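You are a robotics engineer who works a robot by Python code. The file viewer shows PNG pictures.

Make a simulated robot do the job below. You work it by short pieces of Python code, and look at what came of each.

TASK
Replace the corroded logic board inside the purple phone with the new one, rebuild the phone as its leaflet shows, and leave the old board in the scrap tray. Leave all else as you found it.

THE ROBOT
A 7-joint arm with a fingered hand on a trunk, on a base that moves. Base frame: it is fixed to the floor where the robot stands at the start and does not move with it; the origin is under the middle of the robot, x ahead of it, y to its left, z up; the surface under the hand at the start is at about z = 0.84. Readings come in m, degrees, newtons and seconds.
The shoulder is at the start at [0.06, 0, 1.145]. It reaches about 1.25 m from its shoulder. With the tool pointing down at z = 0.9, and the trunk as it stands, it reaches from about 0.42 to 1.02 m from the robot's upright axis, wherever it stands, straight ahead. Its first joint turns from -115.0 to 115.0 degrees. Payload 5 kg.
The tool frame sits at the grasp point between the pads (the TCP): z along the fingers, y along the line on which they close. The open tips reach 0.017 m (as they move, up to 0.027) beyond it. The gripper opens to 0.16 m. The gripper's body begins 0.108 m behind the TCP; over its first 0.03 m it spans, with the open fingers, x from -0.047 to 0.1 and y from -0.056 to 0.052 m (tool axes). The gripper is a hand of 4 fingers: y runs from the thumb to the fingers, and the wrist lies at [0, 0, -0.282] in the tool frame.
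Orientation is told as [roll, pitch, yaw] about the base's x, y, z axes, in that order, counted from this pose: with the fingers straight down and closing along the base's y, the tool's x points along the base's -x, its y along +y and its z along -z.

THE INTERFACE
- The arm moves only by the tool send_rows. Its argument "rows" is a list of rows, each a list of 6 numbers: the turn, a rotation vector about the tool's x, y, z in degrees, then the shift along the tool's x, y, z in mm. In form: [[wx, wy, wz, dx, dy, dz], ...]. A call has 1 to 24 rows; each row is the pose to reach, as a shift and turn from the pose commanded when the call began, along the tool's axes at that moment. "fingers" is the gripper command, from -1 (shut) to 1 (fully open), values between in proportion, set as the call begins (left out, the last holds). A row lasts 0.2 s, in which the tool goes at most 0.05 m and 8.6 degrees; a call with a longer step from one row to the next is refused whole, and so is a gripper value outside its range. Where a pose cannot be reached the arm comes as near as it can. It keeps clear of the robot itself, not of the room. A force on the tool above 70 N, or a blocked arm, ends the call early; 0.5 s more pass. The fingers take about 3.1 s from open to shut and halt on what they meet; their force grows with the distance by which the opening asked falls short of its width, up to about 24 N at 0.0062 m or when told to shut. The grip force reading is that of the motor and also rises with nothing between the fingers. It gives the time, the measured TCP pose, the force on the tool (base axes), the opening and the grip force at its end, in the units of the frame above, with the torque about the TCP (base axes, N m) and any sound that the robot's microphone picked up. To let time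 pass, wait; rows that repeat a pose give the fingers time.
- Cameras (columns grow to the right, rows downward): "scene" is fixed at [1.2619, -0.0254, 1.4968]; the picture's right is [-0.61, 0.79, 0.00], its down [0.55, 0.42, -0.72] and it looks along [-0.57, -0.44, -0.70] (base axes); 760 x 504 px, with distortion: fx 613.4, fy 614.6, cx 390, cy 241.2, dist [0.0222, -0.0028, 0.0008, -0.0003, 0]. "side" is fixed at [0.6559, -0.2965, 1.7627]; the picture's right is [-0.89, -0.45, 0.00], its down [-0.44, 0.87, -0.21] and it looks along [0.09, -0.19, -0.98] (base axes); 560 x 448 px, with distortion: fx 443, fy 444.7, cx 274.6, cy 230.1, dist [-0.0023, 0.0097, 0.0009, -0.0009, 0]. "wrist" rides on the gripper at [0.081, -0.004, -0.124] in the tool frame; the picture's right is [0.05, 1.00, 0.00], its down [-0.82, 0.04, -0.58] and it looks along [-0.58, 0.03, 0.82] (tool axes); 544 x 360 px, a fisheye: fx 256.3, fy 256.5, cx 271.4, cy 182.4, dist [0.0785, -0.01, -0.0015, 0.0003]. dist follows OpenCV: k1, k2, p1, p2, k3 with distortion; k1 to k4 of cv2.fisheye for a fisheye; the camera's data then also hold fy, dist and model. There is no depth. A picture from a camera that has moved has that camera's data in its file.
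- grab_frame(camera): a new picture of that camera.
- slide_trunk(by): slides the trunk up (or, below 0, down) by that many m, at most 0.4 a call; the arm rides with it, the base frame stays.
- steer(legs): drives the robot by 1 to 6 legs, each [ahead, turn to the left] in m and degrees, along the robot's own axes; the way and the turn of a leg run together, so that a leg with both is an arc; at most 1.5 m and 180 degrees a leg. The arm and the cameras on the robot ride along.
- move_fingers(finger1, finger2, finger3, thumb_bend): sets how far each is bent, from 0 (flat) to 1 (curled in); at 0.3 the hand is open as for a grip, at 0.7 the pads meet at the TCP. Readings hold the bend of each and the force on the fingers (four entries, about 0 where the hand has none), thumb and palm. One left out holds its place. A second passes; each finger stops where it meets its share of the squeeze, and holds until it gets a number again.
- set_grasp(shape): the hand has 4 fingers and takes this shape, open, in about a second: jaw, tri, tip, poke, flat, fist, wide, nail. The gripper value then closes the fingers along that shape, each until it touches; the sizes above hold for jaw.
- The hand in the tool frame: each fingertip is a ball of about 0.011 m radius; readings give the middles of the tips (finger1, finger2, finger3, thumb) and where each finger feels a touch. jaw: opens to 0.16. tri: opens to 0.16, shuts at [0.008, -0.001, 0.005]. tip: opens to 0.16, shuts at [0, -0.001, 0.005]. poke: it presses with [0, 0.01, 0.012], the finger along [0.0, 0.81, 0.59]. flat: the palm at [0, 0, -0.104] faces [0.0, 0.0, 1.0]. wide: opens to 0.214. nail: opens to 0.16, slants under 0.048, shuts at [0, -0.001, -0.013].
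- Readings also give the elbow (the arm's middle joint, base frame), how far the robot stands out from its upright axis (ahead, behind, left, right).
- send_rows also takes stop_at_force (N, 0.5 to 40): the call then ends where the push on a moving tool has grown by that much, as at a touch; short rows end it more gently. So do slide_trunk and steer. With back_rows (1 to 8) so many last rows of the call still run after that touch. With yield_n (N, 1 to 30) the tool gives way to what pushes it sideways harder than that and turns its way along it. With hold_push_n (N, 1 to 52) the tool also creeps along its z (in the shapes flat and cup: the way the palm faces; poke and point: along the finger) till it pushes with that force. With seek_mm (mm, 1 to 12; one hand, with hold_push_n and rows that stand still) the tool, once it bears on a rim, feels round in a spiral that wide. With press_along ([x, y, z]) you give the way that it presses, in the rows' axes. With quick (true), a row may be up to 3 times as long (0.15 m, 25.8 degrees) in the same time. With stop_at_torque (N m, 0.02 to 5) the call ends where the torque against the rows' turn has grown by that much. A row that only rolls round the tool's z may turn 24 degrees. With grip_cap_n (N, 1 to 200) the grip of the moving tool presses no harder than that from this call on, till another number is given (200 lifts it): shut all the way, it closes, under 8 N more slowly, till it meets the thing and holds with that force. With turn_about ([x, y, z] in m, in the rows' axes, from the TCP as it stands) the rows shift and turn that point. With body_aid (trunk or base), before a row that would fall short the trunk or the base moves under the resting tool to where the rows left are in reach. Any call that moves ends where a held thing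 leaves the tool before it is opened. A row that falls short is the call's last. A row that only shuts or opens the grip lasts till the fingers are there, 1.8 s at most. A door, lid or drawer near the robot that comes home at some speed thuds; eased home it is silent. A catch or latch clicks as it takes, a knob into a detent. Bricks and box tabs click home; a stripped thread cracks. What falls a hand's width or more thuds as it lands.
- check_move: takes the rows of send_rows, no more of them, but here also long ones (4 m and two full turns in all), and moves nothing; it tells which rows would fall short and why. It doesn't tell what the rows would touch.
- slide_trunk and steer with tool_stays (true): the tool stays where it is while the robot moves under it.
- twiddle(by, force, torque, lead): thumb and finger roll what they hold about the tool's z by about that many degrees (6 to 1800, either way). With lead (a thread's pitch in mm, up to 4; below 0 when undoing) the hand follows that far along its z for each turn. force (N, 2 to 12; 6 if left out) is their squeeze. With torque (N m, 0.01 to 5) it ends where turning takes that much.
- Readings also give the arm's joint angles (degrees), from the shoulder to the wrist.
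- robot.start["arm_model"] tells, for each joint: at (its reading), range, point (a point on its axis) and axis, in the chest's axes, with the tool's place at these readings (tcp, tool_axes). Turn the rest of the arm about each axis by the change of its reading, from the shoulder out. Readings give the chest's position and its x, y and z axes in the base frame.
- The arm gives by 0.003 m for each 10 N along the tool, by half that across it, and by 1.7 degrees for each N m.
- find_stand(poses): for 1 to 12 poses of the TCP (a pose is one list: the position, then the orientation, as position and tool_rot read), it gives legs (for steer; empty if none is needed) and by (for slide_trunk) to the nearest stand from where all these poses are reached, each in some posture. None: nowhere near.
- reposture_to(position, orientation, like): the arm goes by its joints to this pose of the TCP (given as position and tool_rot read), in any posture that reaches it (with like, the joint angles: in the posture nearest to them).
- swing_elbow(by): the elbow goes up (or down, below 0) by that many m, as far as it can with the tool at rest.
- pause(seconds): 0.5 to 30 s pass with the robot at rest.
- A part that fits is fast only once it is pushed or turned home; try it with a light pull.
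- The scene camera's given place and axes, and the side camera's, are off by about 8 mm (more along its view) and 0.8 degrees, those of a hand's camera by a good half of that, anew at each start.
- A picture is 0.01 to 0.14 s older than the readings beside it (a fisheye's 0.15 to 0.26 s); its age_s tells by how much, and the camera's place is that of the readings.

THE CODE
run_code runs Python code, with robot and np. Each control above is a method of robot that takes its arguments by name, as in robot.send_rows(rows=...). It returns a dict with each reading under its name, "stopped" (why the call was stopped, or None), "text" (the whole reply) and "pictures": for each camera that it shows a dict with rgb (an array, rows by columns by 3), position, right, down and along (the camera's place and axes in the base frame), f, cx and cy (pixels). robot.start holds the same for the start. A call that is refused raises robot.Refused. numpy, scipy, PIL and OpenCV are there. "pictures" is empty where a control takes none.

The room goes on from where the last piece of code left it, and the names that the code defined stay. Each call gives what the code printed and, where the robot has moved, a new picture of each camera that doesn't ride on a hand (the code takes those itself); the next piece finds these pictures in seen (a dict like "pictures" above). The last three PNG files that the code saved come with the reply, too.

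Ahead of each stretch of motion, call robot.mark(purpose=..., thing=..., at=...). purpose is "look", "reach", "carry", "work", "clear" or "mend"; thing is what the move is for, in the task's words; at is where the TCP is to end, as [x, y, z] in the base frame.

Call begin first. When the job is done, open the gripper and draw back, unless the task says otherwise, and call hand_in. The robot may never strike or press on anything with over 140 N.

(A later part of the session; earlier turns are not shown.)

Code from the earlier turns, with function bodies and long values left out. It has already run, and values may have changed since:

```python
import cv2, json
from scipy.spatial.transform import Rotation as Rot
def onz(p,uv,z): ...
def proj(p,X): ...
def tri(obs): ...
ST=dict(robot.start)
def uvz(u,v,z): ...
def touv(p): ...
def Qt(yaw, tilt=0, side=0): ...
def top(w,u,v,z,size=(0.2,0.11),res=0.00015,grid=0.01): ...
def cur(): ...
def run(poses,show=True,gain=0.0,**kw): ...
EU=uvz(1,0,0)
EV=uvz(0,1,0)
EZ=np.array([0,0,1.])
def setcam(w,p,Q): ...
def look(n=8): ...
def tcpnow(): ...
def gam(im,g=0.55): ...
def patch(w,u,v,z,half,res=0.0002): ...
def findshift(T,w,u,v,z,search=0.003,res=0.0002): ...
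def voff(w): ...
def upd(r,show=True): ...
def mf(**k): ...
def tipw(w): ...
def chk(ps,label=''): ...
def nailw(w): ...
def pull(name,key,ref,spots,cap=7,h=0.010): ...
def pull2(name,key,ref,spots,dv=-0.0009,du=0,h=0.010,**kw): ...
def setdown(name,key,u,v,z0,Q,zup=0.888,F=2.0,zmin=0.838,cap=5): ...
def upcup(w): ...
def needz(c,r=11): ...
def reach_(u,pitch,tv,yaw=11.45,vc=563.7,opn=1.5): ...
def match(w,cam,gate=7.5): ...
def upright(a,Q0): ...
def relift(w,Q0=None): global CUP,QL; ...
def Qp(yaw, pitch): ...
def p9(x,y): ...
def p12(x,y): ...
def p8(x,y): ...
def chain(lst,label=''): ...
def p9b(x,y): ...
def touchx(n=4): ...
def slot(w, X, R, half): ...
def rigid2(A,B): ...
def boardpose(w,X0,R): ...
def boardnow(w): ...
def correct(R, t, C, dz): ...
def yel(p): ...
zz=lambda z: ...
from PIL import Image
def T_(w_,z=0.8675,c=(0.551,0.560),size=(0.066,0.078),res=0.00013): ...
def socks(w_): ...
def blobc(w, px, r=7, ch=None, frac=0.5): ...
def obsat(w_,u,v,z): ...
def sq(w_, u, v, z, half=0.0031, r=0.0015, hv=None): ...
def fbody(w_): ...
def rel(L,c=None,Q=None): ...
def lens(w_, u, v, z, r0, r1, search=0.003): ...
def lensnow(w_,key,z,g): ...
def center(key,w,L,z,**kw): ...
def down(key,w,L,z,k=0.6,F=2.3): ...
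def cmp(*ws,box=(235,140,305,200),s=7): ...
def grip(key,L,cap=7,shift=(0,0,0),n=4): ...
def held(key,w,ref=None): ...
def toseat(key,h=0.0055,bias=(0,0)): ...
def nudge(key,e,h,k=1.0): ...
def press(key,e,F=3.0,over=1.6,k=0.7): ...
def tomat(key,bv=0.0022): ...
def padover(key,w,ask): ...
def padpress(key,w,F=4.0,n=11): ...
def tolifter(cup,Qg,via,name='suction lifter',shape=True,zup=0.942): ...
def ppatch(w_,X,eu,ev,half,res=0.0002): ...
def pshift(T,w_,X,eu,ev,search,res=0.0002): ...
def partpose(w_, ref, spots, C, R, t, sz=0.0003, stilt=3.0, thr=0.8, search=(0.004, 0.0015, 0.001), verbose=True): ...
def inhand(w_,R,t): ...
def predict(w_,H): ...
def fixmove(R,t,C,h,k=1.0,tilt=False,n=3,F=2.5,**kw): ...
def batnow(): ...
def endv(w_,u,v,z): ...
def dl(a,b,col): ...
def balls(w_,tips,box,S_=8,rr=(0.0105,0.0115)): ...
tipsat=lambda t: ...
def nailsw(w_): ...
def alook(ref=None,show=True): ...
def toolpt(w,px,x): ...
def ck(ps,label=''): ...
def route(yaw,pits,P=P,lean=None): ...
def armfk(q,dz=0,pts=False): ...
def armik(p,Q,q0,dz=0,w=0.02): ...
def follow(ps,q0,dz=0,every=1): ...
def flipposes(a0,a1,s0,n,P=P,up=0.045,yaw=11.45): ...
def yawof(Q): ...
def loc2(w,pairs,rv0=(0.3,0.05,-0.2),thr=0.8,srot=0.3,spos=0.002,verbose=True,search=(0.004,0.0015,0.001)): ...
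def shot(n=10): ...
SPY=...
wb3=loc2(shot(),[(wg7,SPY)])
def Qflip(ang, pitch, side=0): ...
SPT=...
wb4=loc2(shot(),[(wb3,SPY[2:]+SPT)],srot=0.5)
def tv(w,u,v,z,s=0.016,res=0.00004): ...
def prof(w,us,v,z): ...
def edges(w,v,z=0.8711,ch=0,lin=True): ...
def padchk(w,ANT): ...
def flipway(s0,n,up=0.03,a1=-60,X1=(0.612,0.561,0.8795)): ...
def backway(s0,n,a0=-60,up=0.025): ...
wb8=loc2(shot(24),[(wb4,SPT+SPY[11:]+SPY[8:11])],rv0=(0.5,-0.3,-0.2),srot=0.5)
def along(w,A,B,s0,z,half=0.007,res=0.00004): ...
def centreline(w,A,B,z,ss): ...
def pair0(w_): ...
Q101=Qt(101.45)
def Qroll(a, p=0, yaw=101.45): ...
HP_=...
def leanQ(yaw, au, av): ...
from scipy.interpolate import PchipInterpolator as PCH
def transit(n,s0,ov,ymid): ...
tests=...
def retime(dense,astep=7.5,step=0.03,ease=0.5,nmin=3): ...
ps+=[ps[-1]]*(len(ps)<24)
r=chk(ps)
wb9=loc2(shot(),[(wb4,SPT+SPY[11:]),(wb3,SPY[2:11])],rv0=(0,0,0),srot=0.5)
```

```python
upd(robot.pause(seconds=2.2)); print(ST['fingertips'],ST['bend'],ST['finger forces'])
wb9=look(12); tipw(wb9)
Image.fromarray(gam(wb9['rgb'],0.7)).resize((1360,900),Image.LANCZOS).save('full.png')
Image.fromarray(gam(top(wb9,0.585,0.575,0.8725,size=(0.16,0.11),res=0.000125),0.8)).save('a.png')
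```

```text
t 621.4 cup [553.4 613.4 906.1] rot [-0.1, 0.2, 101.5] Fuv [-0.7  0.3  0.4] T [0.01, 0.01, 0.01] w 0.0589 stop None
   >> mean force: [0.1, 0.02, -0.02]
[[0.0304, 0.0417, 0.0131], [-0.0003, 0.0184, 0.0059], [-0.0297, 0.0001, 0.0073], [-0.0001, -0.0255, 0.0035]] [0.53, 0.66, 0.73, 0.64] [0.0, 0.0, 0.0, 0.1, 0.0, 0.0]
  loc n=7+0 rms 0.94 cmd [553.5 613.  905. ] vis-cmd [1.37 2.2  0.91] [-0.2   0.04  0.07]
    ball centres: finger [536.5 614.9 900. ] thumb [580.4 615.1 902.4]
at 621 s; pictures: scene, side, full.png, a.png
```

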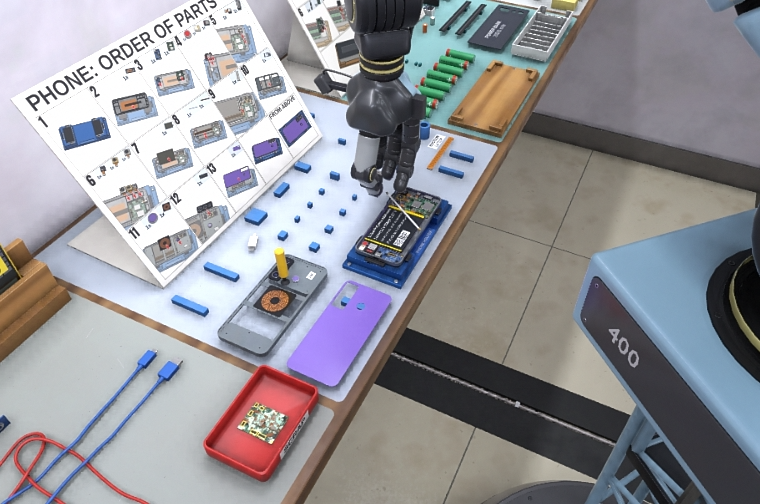

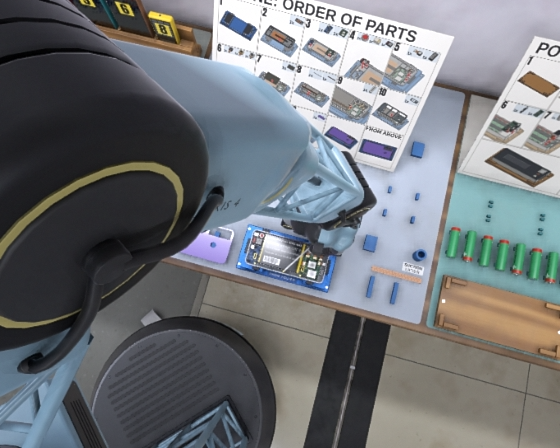

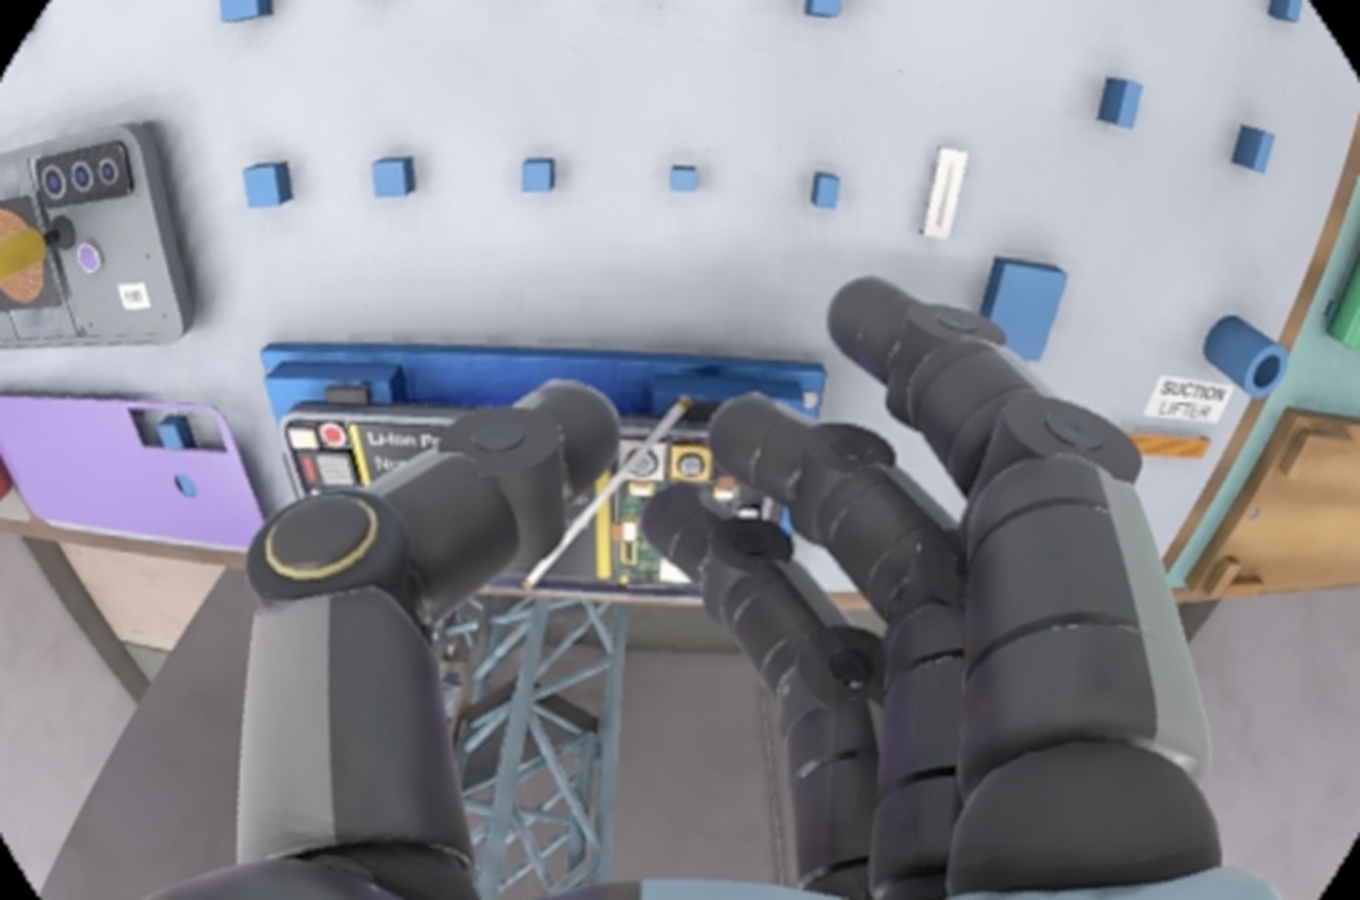

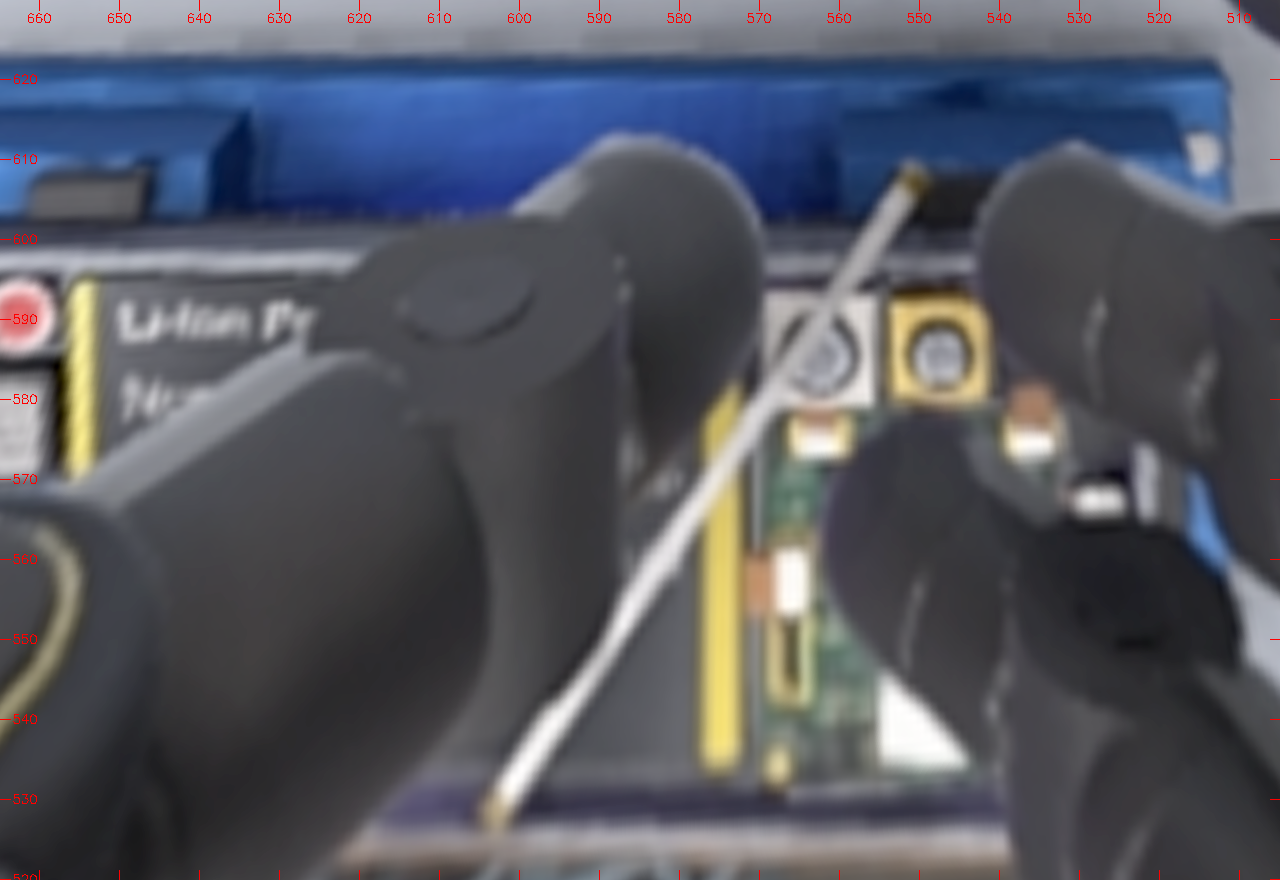

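```python
upd(robot.pause(seconds=1.8)); print(ST['fingertips'],ST['bend'],ST['finger forces'])
wb9=look(12); tipw(wb9)
Image.fromarray(gam(wb9['rgb'],0.7)).resize((1360,900),Image.LANCZOS).save('full.png')
print(tri([(wb8,proj(wb8,uvz(0.5491,0.6091,0.8725))[0]),(wb9,proj(wb9,uvz(0.5508,0.6073,0.8725))[0])]))
```

```text
t 623.2 cup [553.4 613.4 906.1] rot [-0.1, 0.2, 101.5] Fuv [ 0.3  0.1 -0.1] T [0.01, 0.02, -0.01] w 0.0455 stop None
   >> mean force: [-0.06, 0.03, 0.04]
[[0.0296, 0.0273, 0.008], [-0.0003, 0.0184, 0.0059], [-0.0296, -0.0167, -0.012], [-0.0001, -0.0255, 0.0035]] [0.62, 0.66, 0.83, 0.63] [0.1, 0.0, 0.1, 0.1, 0.0, 0.0]
  loc n=8+0 rms 0.85 cmd [553.5 613.  905. ] vis-cmd [1.39 2.24 0.96] [-0.17  0.06  0.07]
    ball centres: finger [536.5 615.  900.1] thumb [580.4 615.1 902.4]
(array([ 0.6608, -0.4871,  0.8745]), [array([ 0.1, -0.1]), array([-0.1, -0.1])])
at 623 s; pictures: scene, side, full.png
```

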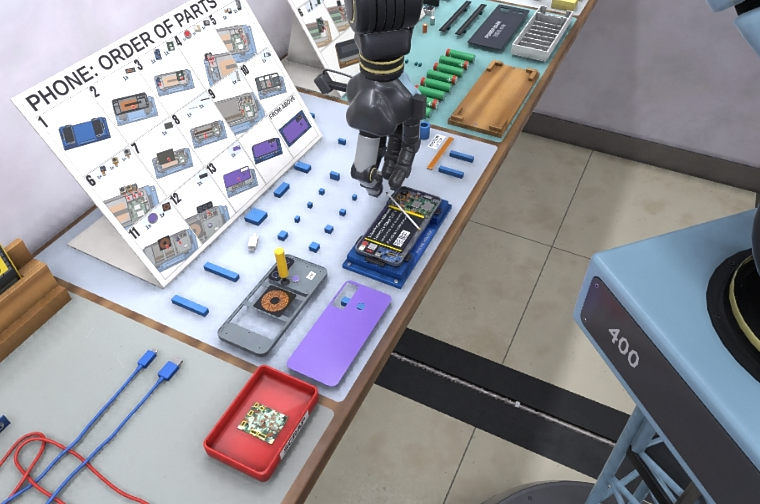

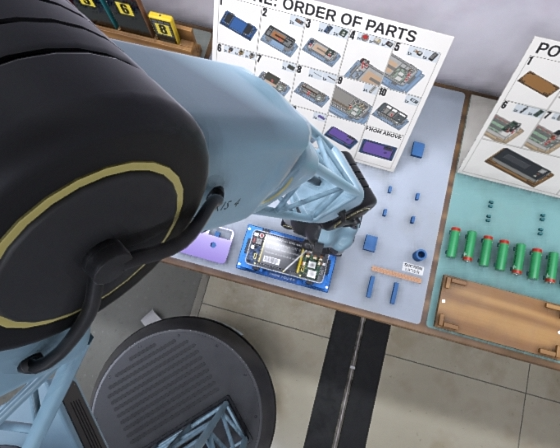

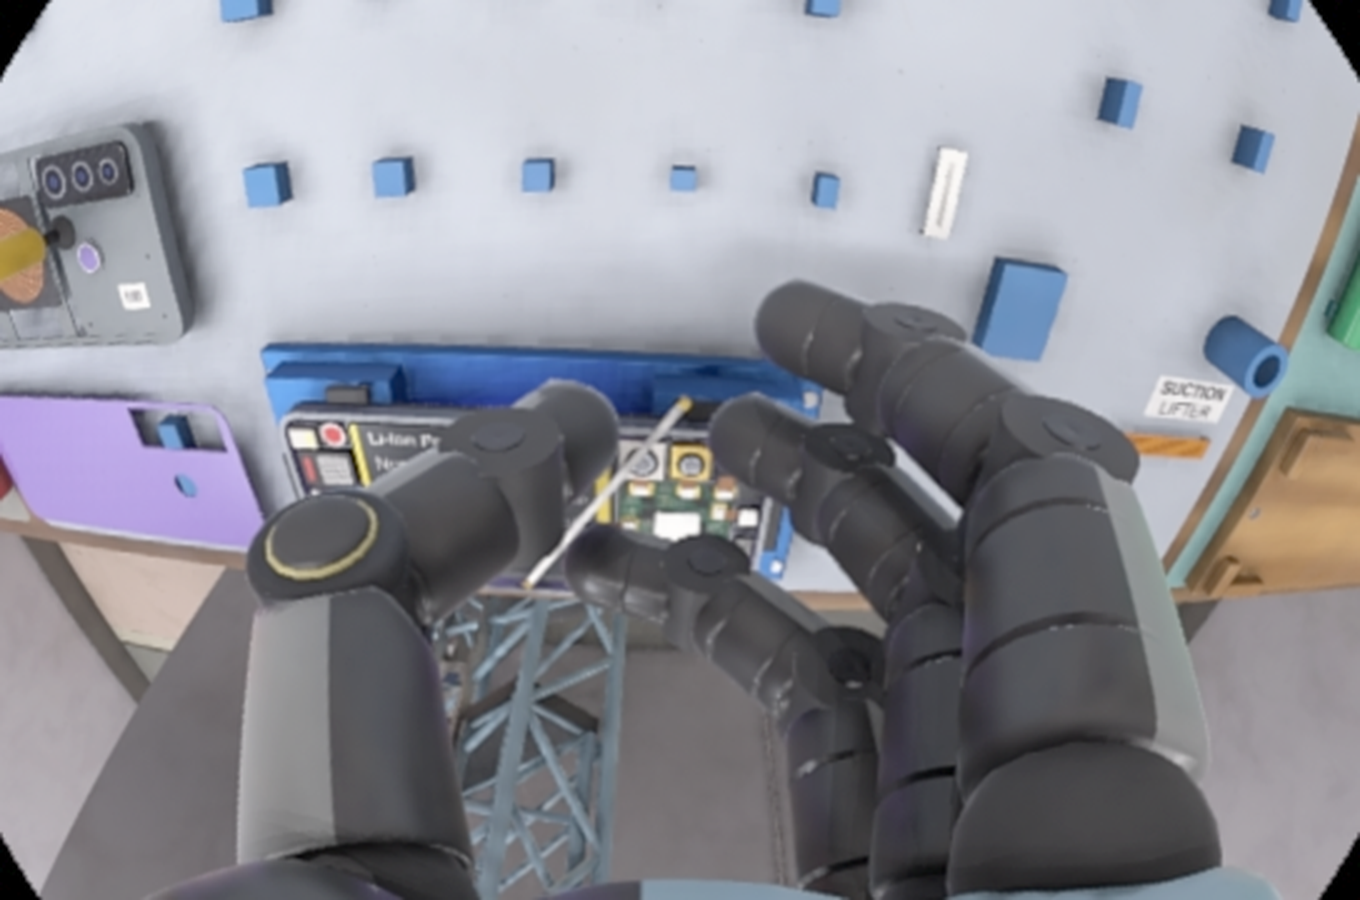

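```python
c=tcpnow()
way=[(0,-0.5,-5),(0,-1,-10),(0,-1.3,-15),(0.5,-1.3,-18.5),(2.5,-1.3,-20),(5,-1.3,-20),(8,-1.3,-20),(11.5,-1.3,-20),(15,-1.3,-20),(19,-1.3,-20),(23,-1.3,-20),(27,-1.2,-20.3),(31,-1,-21),(35,-0.5,-21.7),(39,0,-22.3),(43,0,-22.5),(46.5,0,-22.5),(49.5,0,-22.5),(51.5,0,-22.5),(52.3,0,-22.5),(52.3,0,-22.5),(52.3,0,-22.5)]
ps=rel(way)
robot.mark(purpose='mend',thing='antenna',at=list(ps[-1][0]))
run(ps,stop_at_force=3); print(ST['fingertips'],ST['bend'],ST['finger forces'])
wb10=look(16); tipw(wb10)
Image.fromarray(gam(wb10['rgb'],0.7)).resize((1360,900),Image.LANCZOS).save('full.png')
Image.fromarray(gam(top(wb10,0.6,0.58,0.873,size=(0.16,0.12),res=0.000125),0.8)).save('a.png')
```

```text
t 627.7 cup [605.8 614.3 882.8] rot [-0.1, 0.2, 101.5] Fuv [-0.  -0.4 -0.3] T [-0.02, 0.0, 0.03] w 0.0454 stop None
   >> mean force: [-0.17, -0.49, 0.11]
   meas-cmd [0.  1.3 0.3]
[[0.0296, 0.0273, 0.008], [-0.0003, 0.0184, 0.0059], [-0.0304, -0.0237, -0.0421], [-0.0001, -0.0255, 0.0035]] [0.62, 0.66, 0.95, 0.63] [0.0, 0.0, 0.0, 0.0, 0.0, 0.0]
  loc n=8+0 rms 0.75 cmd [605.8 613.  882.5] vis-cmd [0.02 1.74 1.47] [-0.16 -0.06  0.03]
    ball centres: finger [587.4 614.5 878.1] thumb [631.3 614.6 880.5]
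at 628 s; pictures: scene, side, full.png, a.png
```

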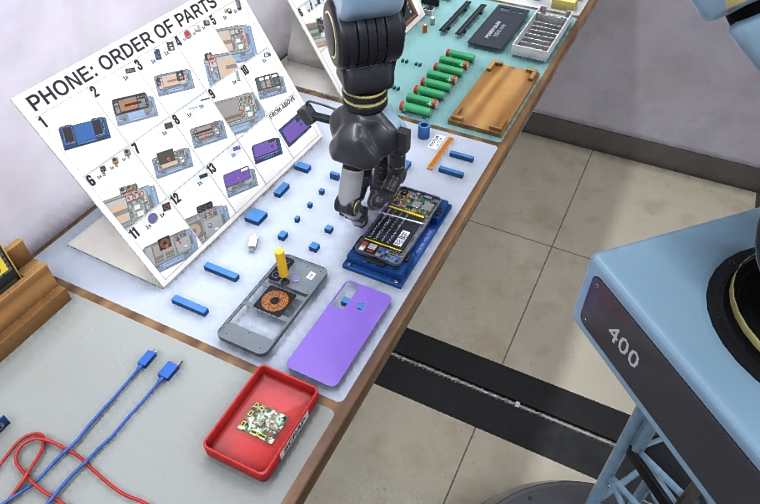

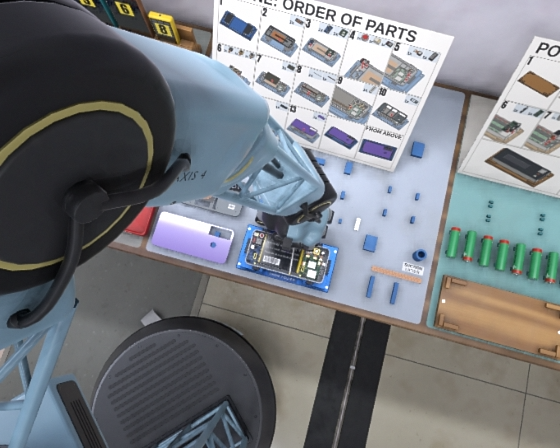

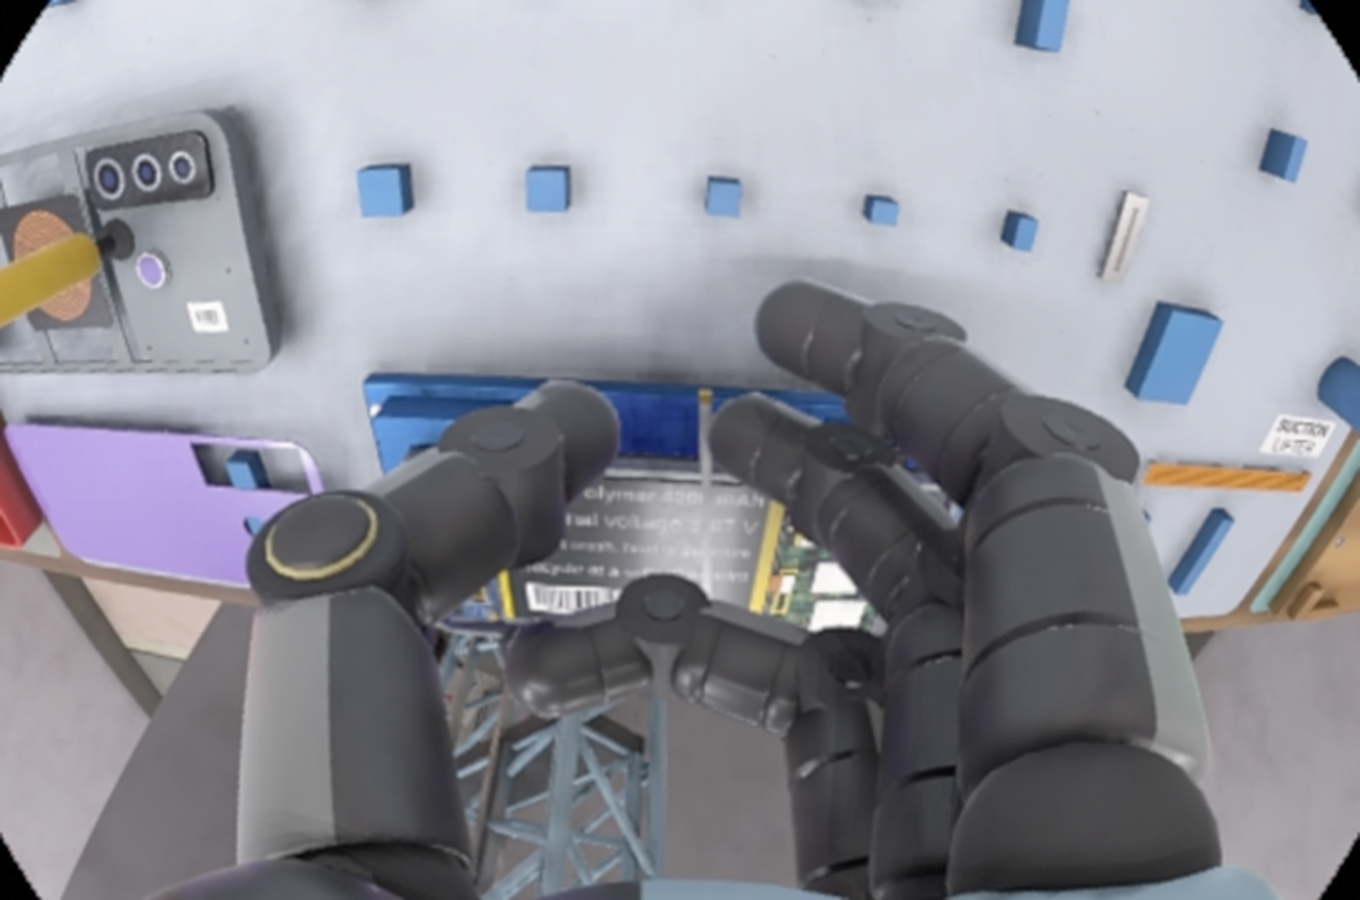

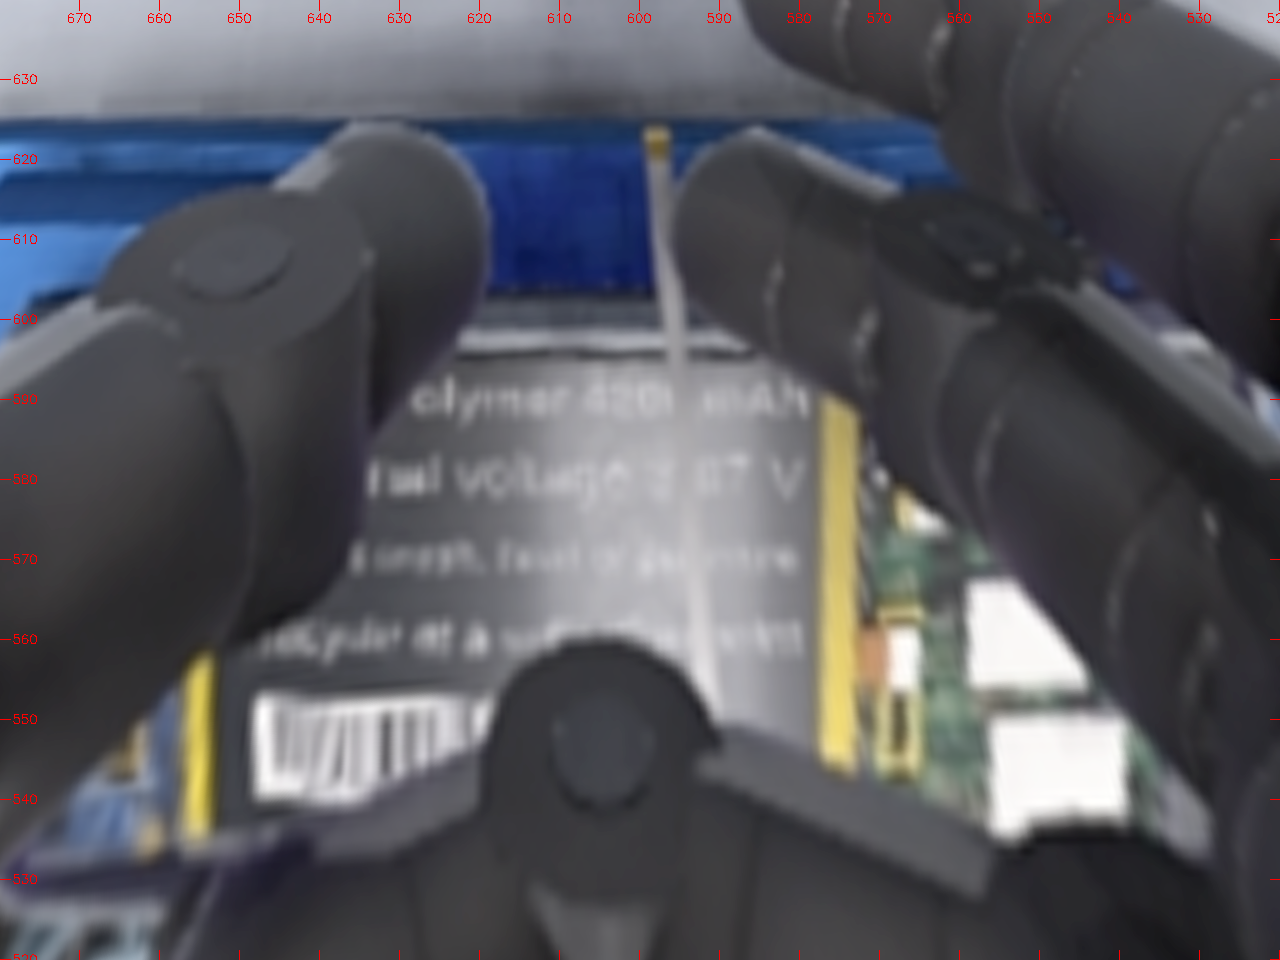

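```python
A10,B10=centreline(wb10,(0.5978,0.6223),(0.5918,0.555),0.873,np.r_[np.arange(0.004,0.022,0.0005),np.arange(0.028,0.03,0.0005)])
ps_=[]
def leanabout(axis_yaw,a,p=0):
    # a>0 leans toward the thumb, p>0 toward the camera
    return Qt(axis_yaw)@Rot.from_euler('x',-a,degrees=True).as_matrix()@Rot.from_euler('y',-p,degrees=True).as_matrix()
print(touv(-leanabout(106.45,38,0)[:,2]).round(2),touv(-leanabout(106.45,0,8)[:,2]).round(2),touv(leanabout(106.45,0)[:,0]).round(3))
for nm,px,x in [('f3 DIP',(265,242),-0.02),('f3 PIP',(340,266),-0.019)]: print(nm,toolpt(wb10,px,x).round(1))
```

```text
line [598.34 622.25] [591.38 555.04] n 32 width 2.72 sd 0.22
[ 0.61 -0.05  0.79] [0.01 0.14 0.99] [0.087 0.996 0.   ]
f3 DIP [-20.   -2.7 -34.6]
f3 PIP [-19.   34.3 -50.3]
at 628 s; pictures: none, as the robot has not moved
```

```python
PC=np.array([0,0.001,0.0049])
robot.mark(purpose='mend',thing='antenna',at=list(uvz(0.594,0.617,0.877)))
mf(finger1=0.70,thumb_bend=0.682)
XA=uvz(0.5976,0.6175,0.8733)-uvz(*voff(wb10))*0.7
p0,Q0=cur(); P0=Q0.T@(XA-p0); print(P0*1000)
dense=[]
for f in np.linspace(0,1,61)[1:]:
    Q=leanabout(101.45+5*f,-38.5*f); g=min(1,f*1.3); Pt=P0+(PC-P0)*g; dense.append((XA-Q@Pt,Q))
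ps=retime(dense,astep=6.5,ease=0.5); ps+=[ps[-1]]*2; r=chk(ps); print(r['text'])
assert 'every row' in r['text']
run(ps,stop_at_force=4); print(ST['fingertips'],ST['bend'],ST['finger forces'],ST['joint angles'])
wb11=look(16); tipw(wb11)
Image.fromarray(gam(wb11['rgb'],0.7)).resize((1360,900),Image.LANCZOS).save('full.png')
Image.fromarray(balls(wb11,ST['fingertips'],(210,135,330,235),S_=11,rr=(0.0098,0.0124))).save('a.png')
```

```text
t 628.6 cup [605.8 614.4 882.7] rot [-0.1, 0.2, 101.5] Fuv [ 0.2  0.4 -0.1] T [-0.02, -0.01, 0.0] w 0.0277 stop None
   >> mean force: [-0.22, 0.0, -0.21]
   tips [-0.0003, 0.0184, 0.0059] [0.0007, -0.0167, 0.0044] touch None ff [0.0, 0.1, 0.1, 0.0, 0.0, 0.1] 0.1 bend [0.69, 0.66, 0.95, 0.67] idle [0.0305, 0.0124, 0.0065]
[ 3.2808  8.2131 10.2301]
 every row is in reach
every row is in reach
fingertips at the last pose, as now bent (base frame): [[0.71, -0.516, 0.864], [0.695, -0.489, 0.861], [0.69, -0.459, 0.925], [0.721, -0.482, 0.885]]
t 631.1 cup [596.4 616.1 878.4] rot [-38.7, 0.3, 106.6] Fuv [ 0.1 -0.3  0.3] T [0.0, 0.0, -0.04] w 0.0265 stop None
   >> mean force: [0.3, 0.0, 0.1]
   meas-cmd [ 1.  -0.3  1.7]
[[0.0304, 0.0106, 0.0074], [-0.0003, 0.0184, 0.0059], [-0.0304, -0.0237, -0.0421], [0.0007, -0.0167, 0.0044]] [0.7, 0.66, 0.95, 0.68] [0.0, 0.0, 0.1, 0.0, 0.0, 0.1] [91.7, 57.7, 7.4, 97.8, 24.2, 56.0, 25.0]
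  loc n=5+0 rms 1.74 cmd [595.3 616.5 876.7] vis-cmd [0.86 1.44 1.62] [-0.16 -0.23  0.31]
    ball centres: finger [585.5 618.7 862.2] thumb [612.  617.1 885.4]
at 631 s; pictures: scene, side, full.png, a.png
```

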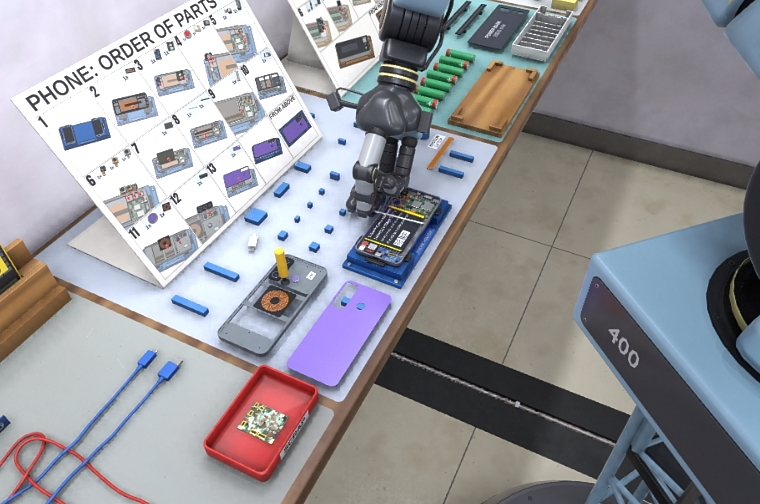

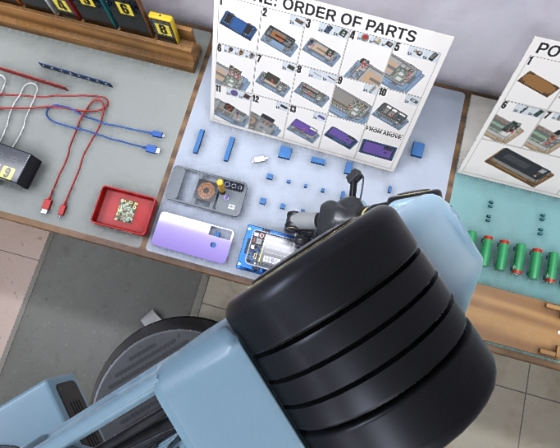

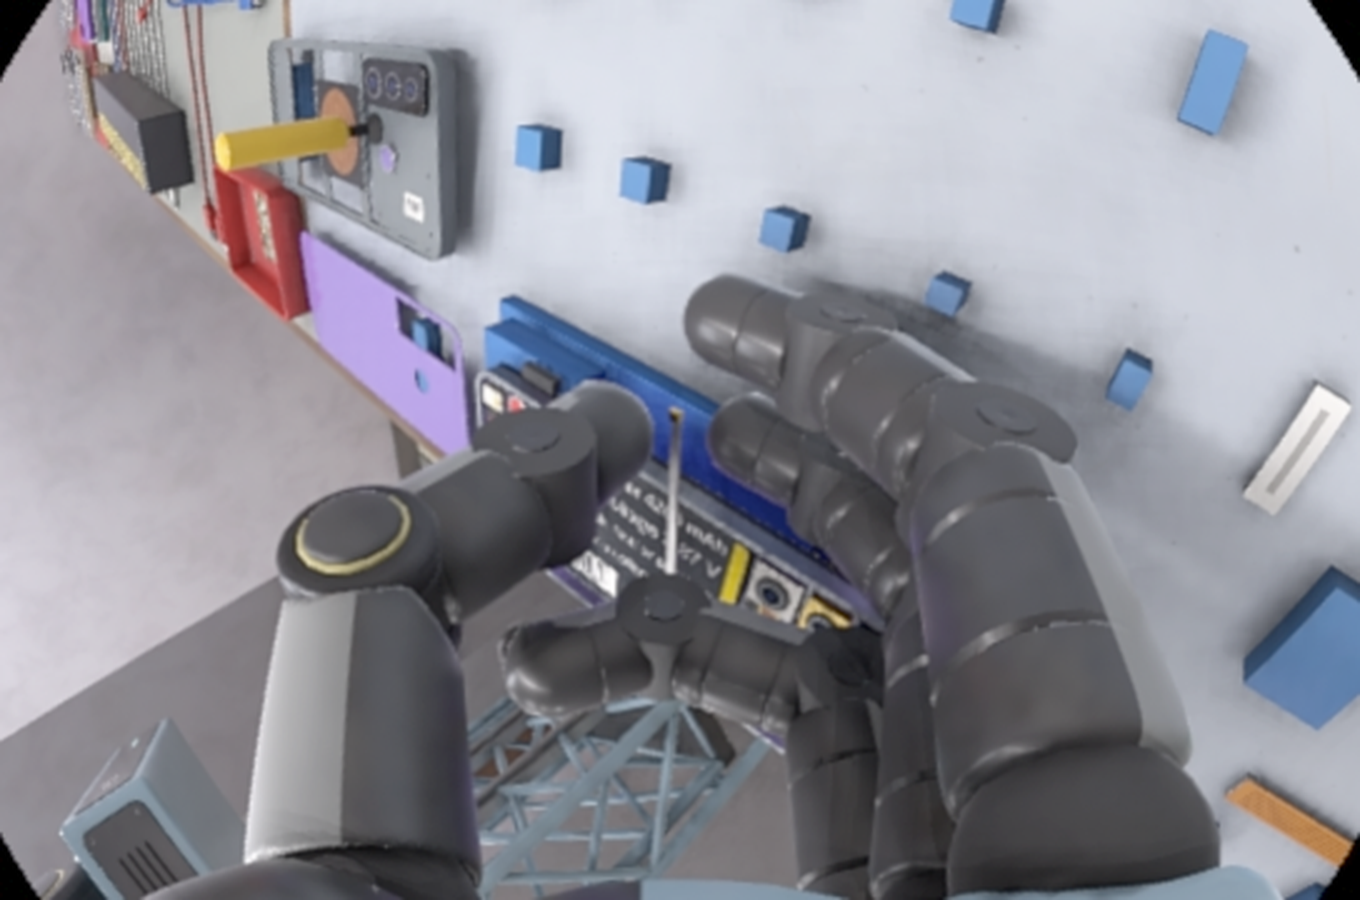

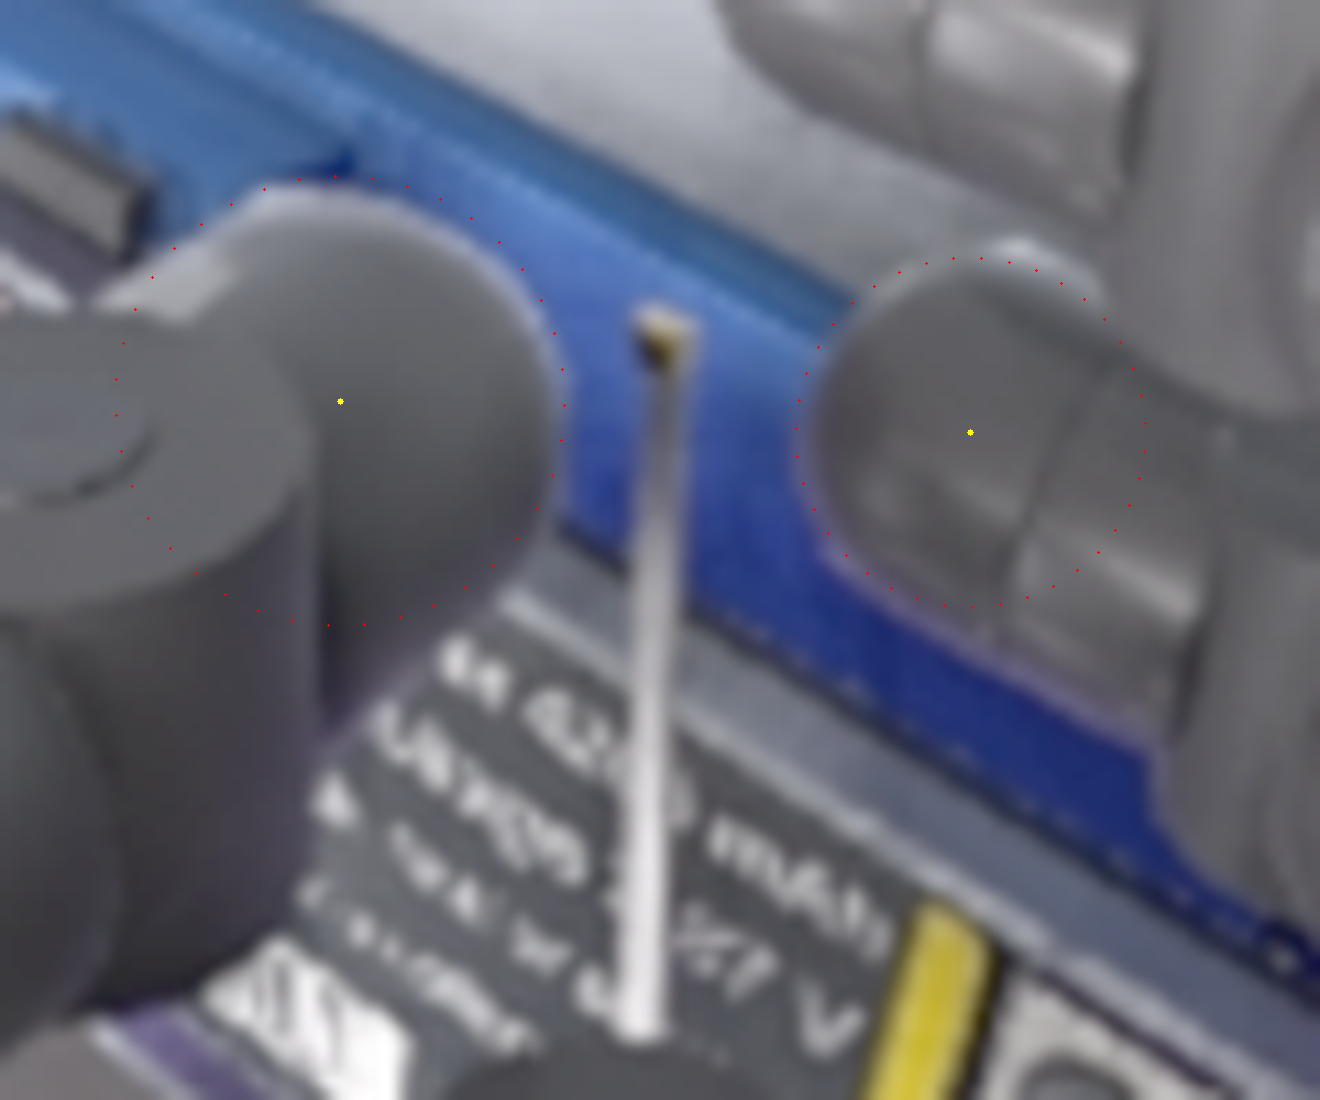

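```python
SPF=[(0.585,0.5885,0.8711,0.005),(0.605,0.5885,0.8711,0.005),(0.614,0.5885,0.8711,0.005),(0.585,0.5788,0.8711,0.005),(0.606,0.5788,0.8711,0.005),(0.616,0.5788,0.8711,0.005),(0.607,0.5685,0.8711,0.005),(0.574,0.593,0.8711,0.004),(0.6643,0.5888,0.8701,0.004),(0.677,0.588,0.87,0.004),(0.563,0.5855,0.8715,0.006)]
def stripline(w,pts):
    pass
w10=dict(wb10); w11=dict(wb11)
for w_ in (w10,w11):
    for (u,v,z,h) in SPF:
        d,s=findshift(patch(wb8,u,v,z,h),w_,u,v,z,0.003); print((d*1000).round(2),round(s,2),end=' ')
    print()
px11=np.array([210+(667/11)-0.5,135+(338/11)-0.5])
X,res=tri([(wb10,proj(wb10,uvz(0.5978,0.6222,0.873))[0]),(wb11,px11)]); print(touv(X)*1000,res); pv,Qv=wb11['vis']; print('plug in tool',(Qv.T@(X-pv)*1000).round(1))
A11,B11=centreline(wb11,(0.5976,0.6175),(0.5935,0.575),0.8733,np.arange(0.003,0.042,0.001))
for z in (0.8725,0.873,0.8735,0.874):
    a,b=centreline(wb11,(0.5976,0.6175),(0.5935,0.575),z,np.arange(0.003,0.042,0.001)); print(z,'tool',(Qv.T@(uvz(a[0],a[1],z)-pv)*1000).round(1))
```

```text
[ 0.04 -0.76] 0.34 [nan nan] 0 [nan nan] 0 [-0.22 -0.09] 0.37 [-0.62 -0.2 ] 0.56 [-0.02 -0.38] 0.56 [-0.4  -0.23] 0.36 [nan nan] 0 [nan nan] 0 [nan nan] 0 [nan nan] 0 
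[-0.09  0.09] 0.78 [-0.49 -0.33] 0.78 [nan nan] 0 [-0.21  0.39] 0.87 [-0.42  0.15] 0.85 [-0.8 -0.1] 0.78 [0.38 0.22] 0.86 [-0.19 -1.  ] 0.74 [-1.11  0.38] 0.18 [ 2.52 -2.27] 0.89 [0.58 0.81] 0.35 
[598.0789 623.7969 875.1728] [array([-0.1, -0.6]), array([-0.1,  0.6])]
plug in tool [6.  0.9 3.3]
   line [598.9  617.37] [593.54 575.  ] n 34 width 2.92 sd 0.09
   line [599.47 617.32] [594.17 574.94] n 33 width 2.95 sd 0.09
0.8725 tool [-0.3  1.1  6.6]
   line [599.1  617.36] [593.79 574.97] n 33 width 2.95 sd 0.08
0.873 tool [-0.3  1.   6. ]
   line [598.7  617.39] [593.39 575.01] n 34 width 2.97 sd 0.09
0.8735 tool [-0.3  1.   5.4]
   line [598.33 617.43] [593.01 575.05] n 34 width 3.00 sd 0.08
0.874 tool [-0.3  1.   4.8]
at 631 s; pictures: none, as the robot has not moved
```

```python
def gapview(w,name='a.png'):
    im=Image.fromarray(gam(w['rgb'],0.7)).crop((240,145,300,235)).resize((660,990),Image.LANCZOS); return np.array(im)
mf(finger2=0.70,thumb_bend=0.70); print(ST['width'])
wb12=look(16); tipw(wb12)
Image.fromarray(np.hstack([gapview(wb11),gapview(wb12)])).save('a.png')
```

```text
t 631.9 cup [596.2 616.2 878.3] rot [-38.7, 0.2, 106.6] Fuv [-0.2 -0.   0. ] T [-0.01, -0.01, -0.02] w 0.024 stop None
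   >> mean force: [-0.29, 0.48, 0.2]
   tips [0.0002, 0.0117, 0.0056] [-0.0001, -0.0132, 0.004] touch None ff [0.0, 0.0, 0.0, 0.0, 0.0, 0.0] 0.0 bend [0.7, 0.7, 0.95, 0.69] idle [0.0304, 0.0106, 0.0074]
0.024
  loc n=4+0 rms 1.38 cmd [595.3 616.5 876.7] vis-cmd [1.46 1.48 1.79] [-0.15 -0.22  0.28]
    ball centres: finger [591.2 618.7 866.8] thumb [609.5 616.7 883.6]
at 632 s; pictures: scene, side, a.png
```

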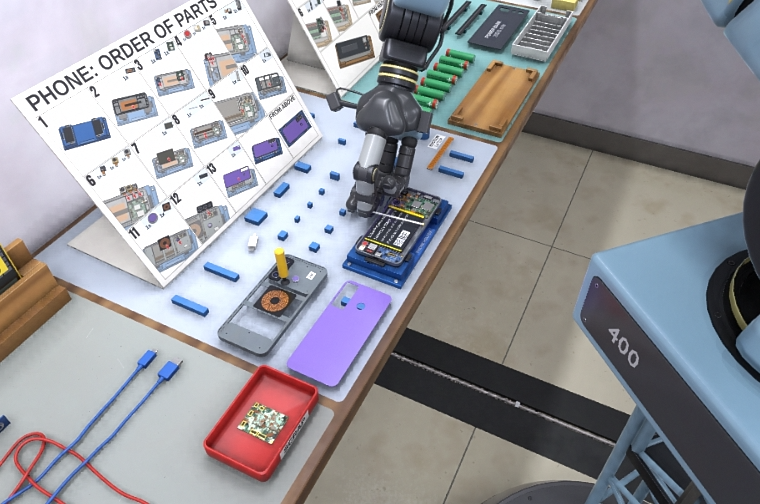

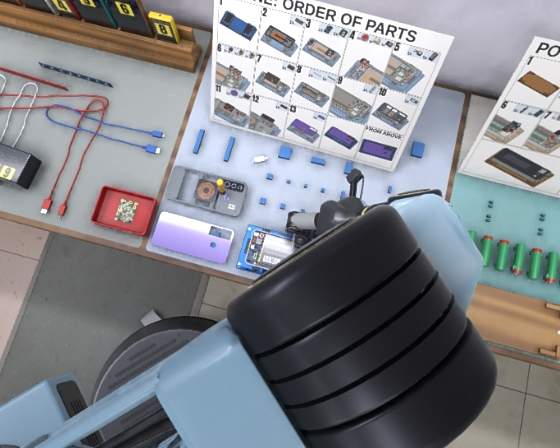

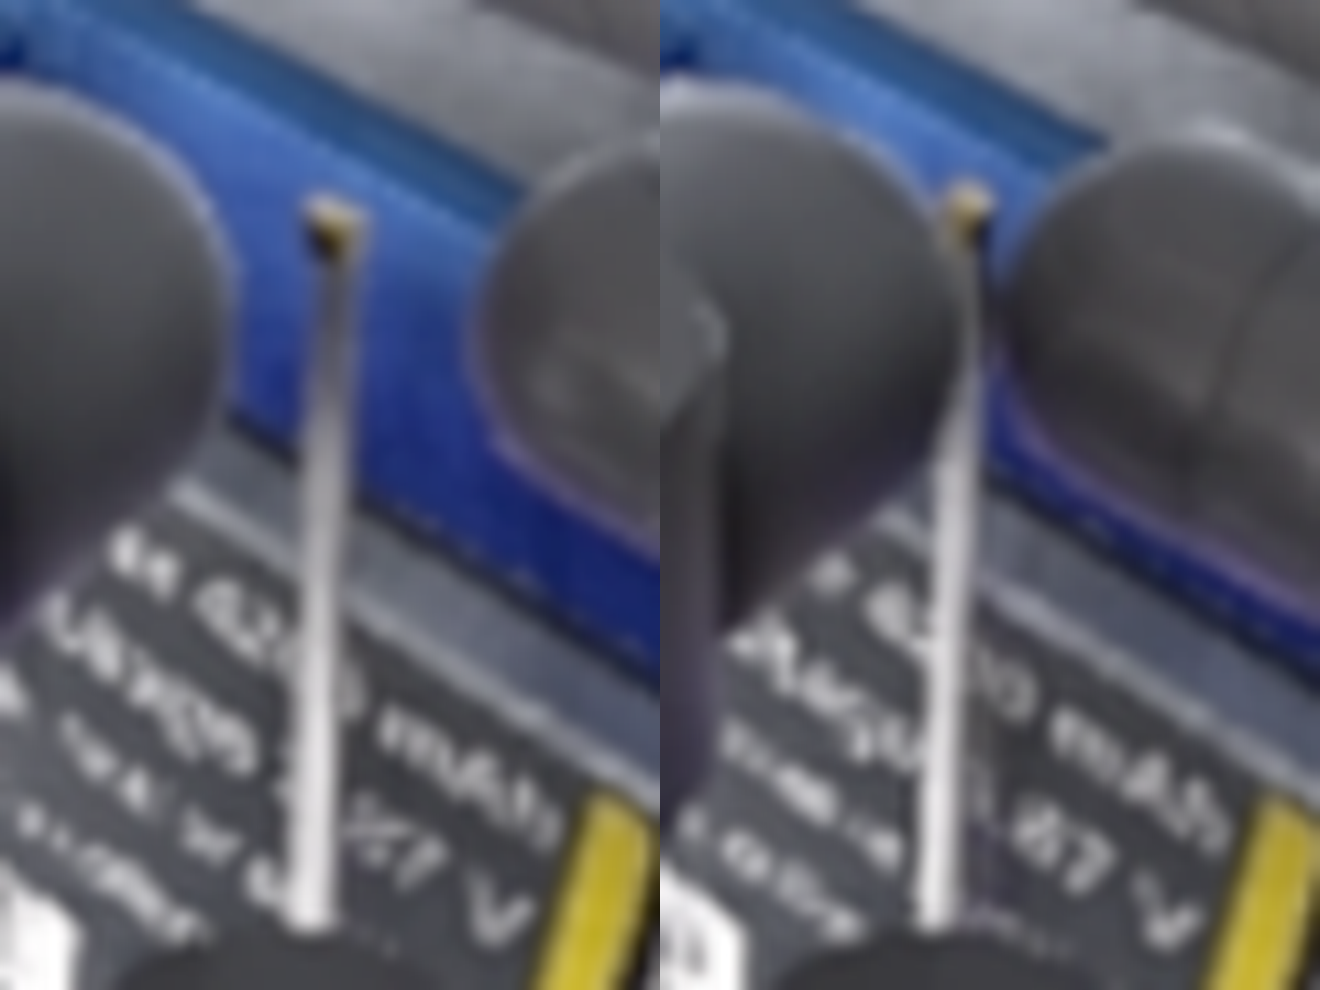

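```python
setcam(wb12,*wb11['vis'])
def rowprof(w,r,c0=255,c1=285): return w['rgb'][r,c0:c1].astype(float).mean(1)
for r_ in (180,184,188,196,204,212,220,227):
    out=[]
    for w_ in (wb11,wb12):
        p=cv2.resize(w_['rgb'][r_:r_+1,258:280].astype(np.float32).min(2),(220,1),interpolation=cv2.INTER_CUBIC)[0]; k=np.argmax(np.convolve(p,np.ones(25)/25,'same')); pk=p[k]; bl=p[max(0,k-45):k-30].mean(); br=p[k+30:k+45].mean(); i=k;j=k
        while i>0 and p[i]>(pk+bl)/2: i-=1
        while j<219 and p[j]>(pk+br)/2: j+=1
        out.append((258-0.45+i/10,258-0.45+j/10))
    a=[touv(onz(wb11,(np.mean(o),r_),0.874)[0])*1000 for o in out]
    print(r_,np.round(out,1).tolist(),'width px',[round(o[1]-o[0],1) for o in out],a[0].round(1)[:2],a[1].round(1)[:2])
im=[np.array(Image.fromarray(gam(w_['rgb'],0.7)).crop((258,155,282,185)).resize((720,900),Image.BICUBIC)) for w_ in (wb11,wb12)]
Image.fromarray(np.hstack(im)).save('a.png')
```

```text
180 [[267.0, 271.8], [266.2, 269.0]] width px [np.float64(4.8), np.float64(2.8)] [597.6 612.7] [599.  611.9]
184 [[267.0, 271.2], [265.0, 268.7]] width px [np.float64(4.2), np.float64(3.6)] [597.4 609.7] [599.1 608.6]
188 [[267.2, 271.0], [264.4, 268.0]] width px [np.float64(3.9), np.float64(3.6)] [596.9 606.7] [599.1 605.4]
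196 [[266.7, 270.0], [264.4, 267.4]] width px [np.float64(3.4), np.float64(3.1)] [596.5 600.2] [598.4 599. ]
204 [[267.0, 270.0], [263.0, 266.7]] width px [np.float64(3.1), np.float64(3.6)] [595.3 593.9] [598.2 591.9]
212 [[266.4, 270.0], [263.8, 266.4]] width px [np.float64(3.5), np.float64(2.6)] [594.5 587. ] [596.9 585.2]
220 [[266.0, 269.4], [263.4, 266.2]] width px [np.float64(3.4), np.float64(2.9)] [593.7 579.6] [596.1 577.7]
227 [[265.6, 269.4], [263.0, 266.0]] width px [np.float64(3.9), np.float64(2.9)] [592.8 572.9] [595.3 570.9]
at 632 s; pictures: a.png
```

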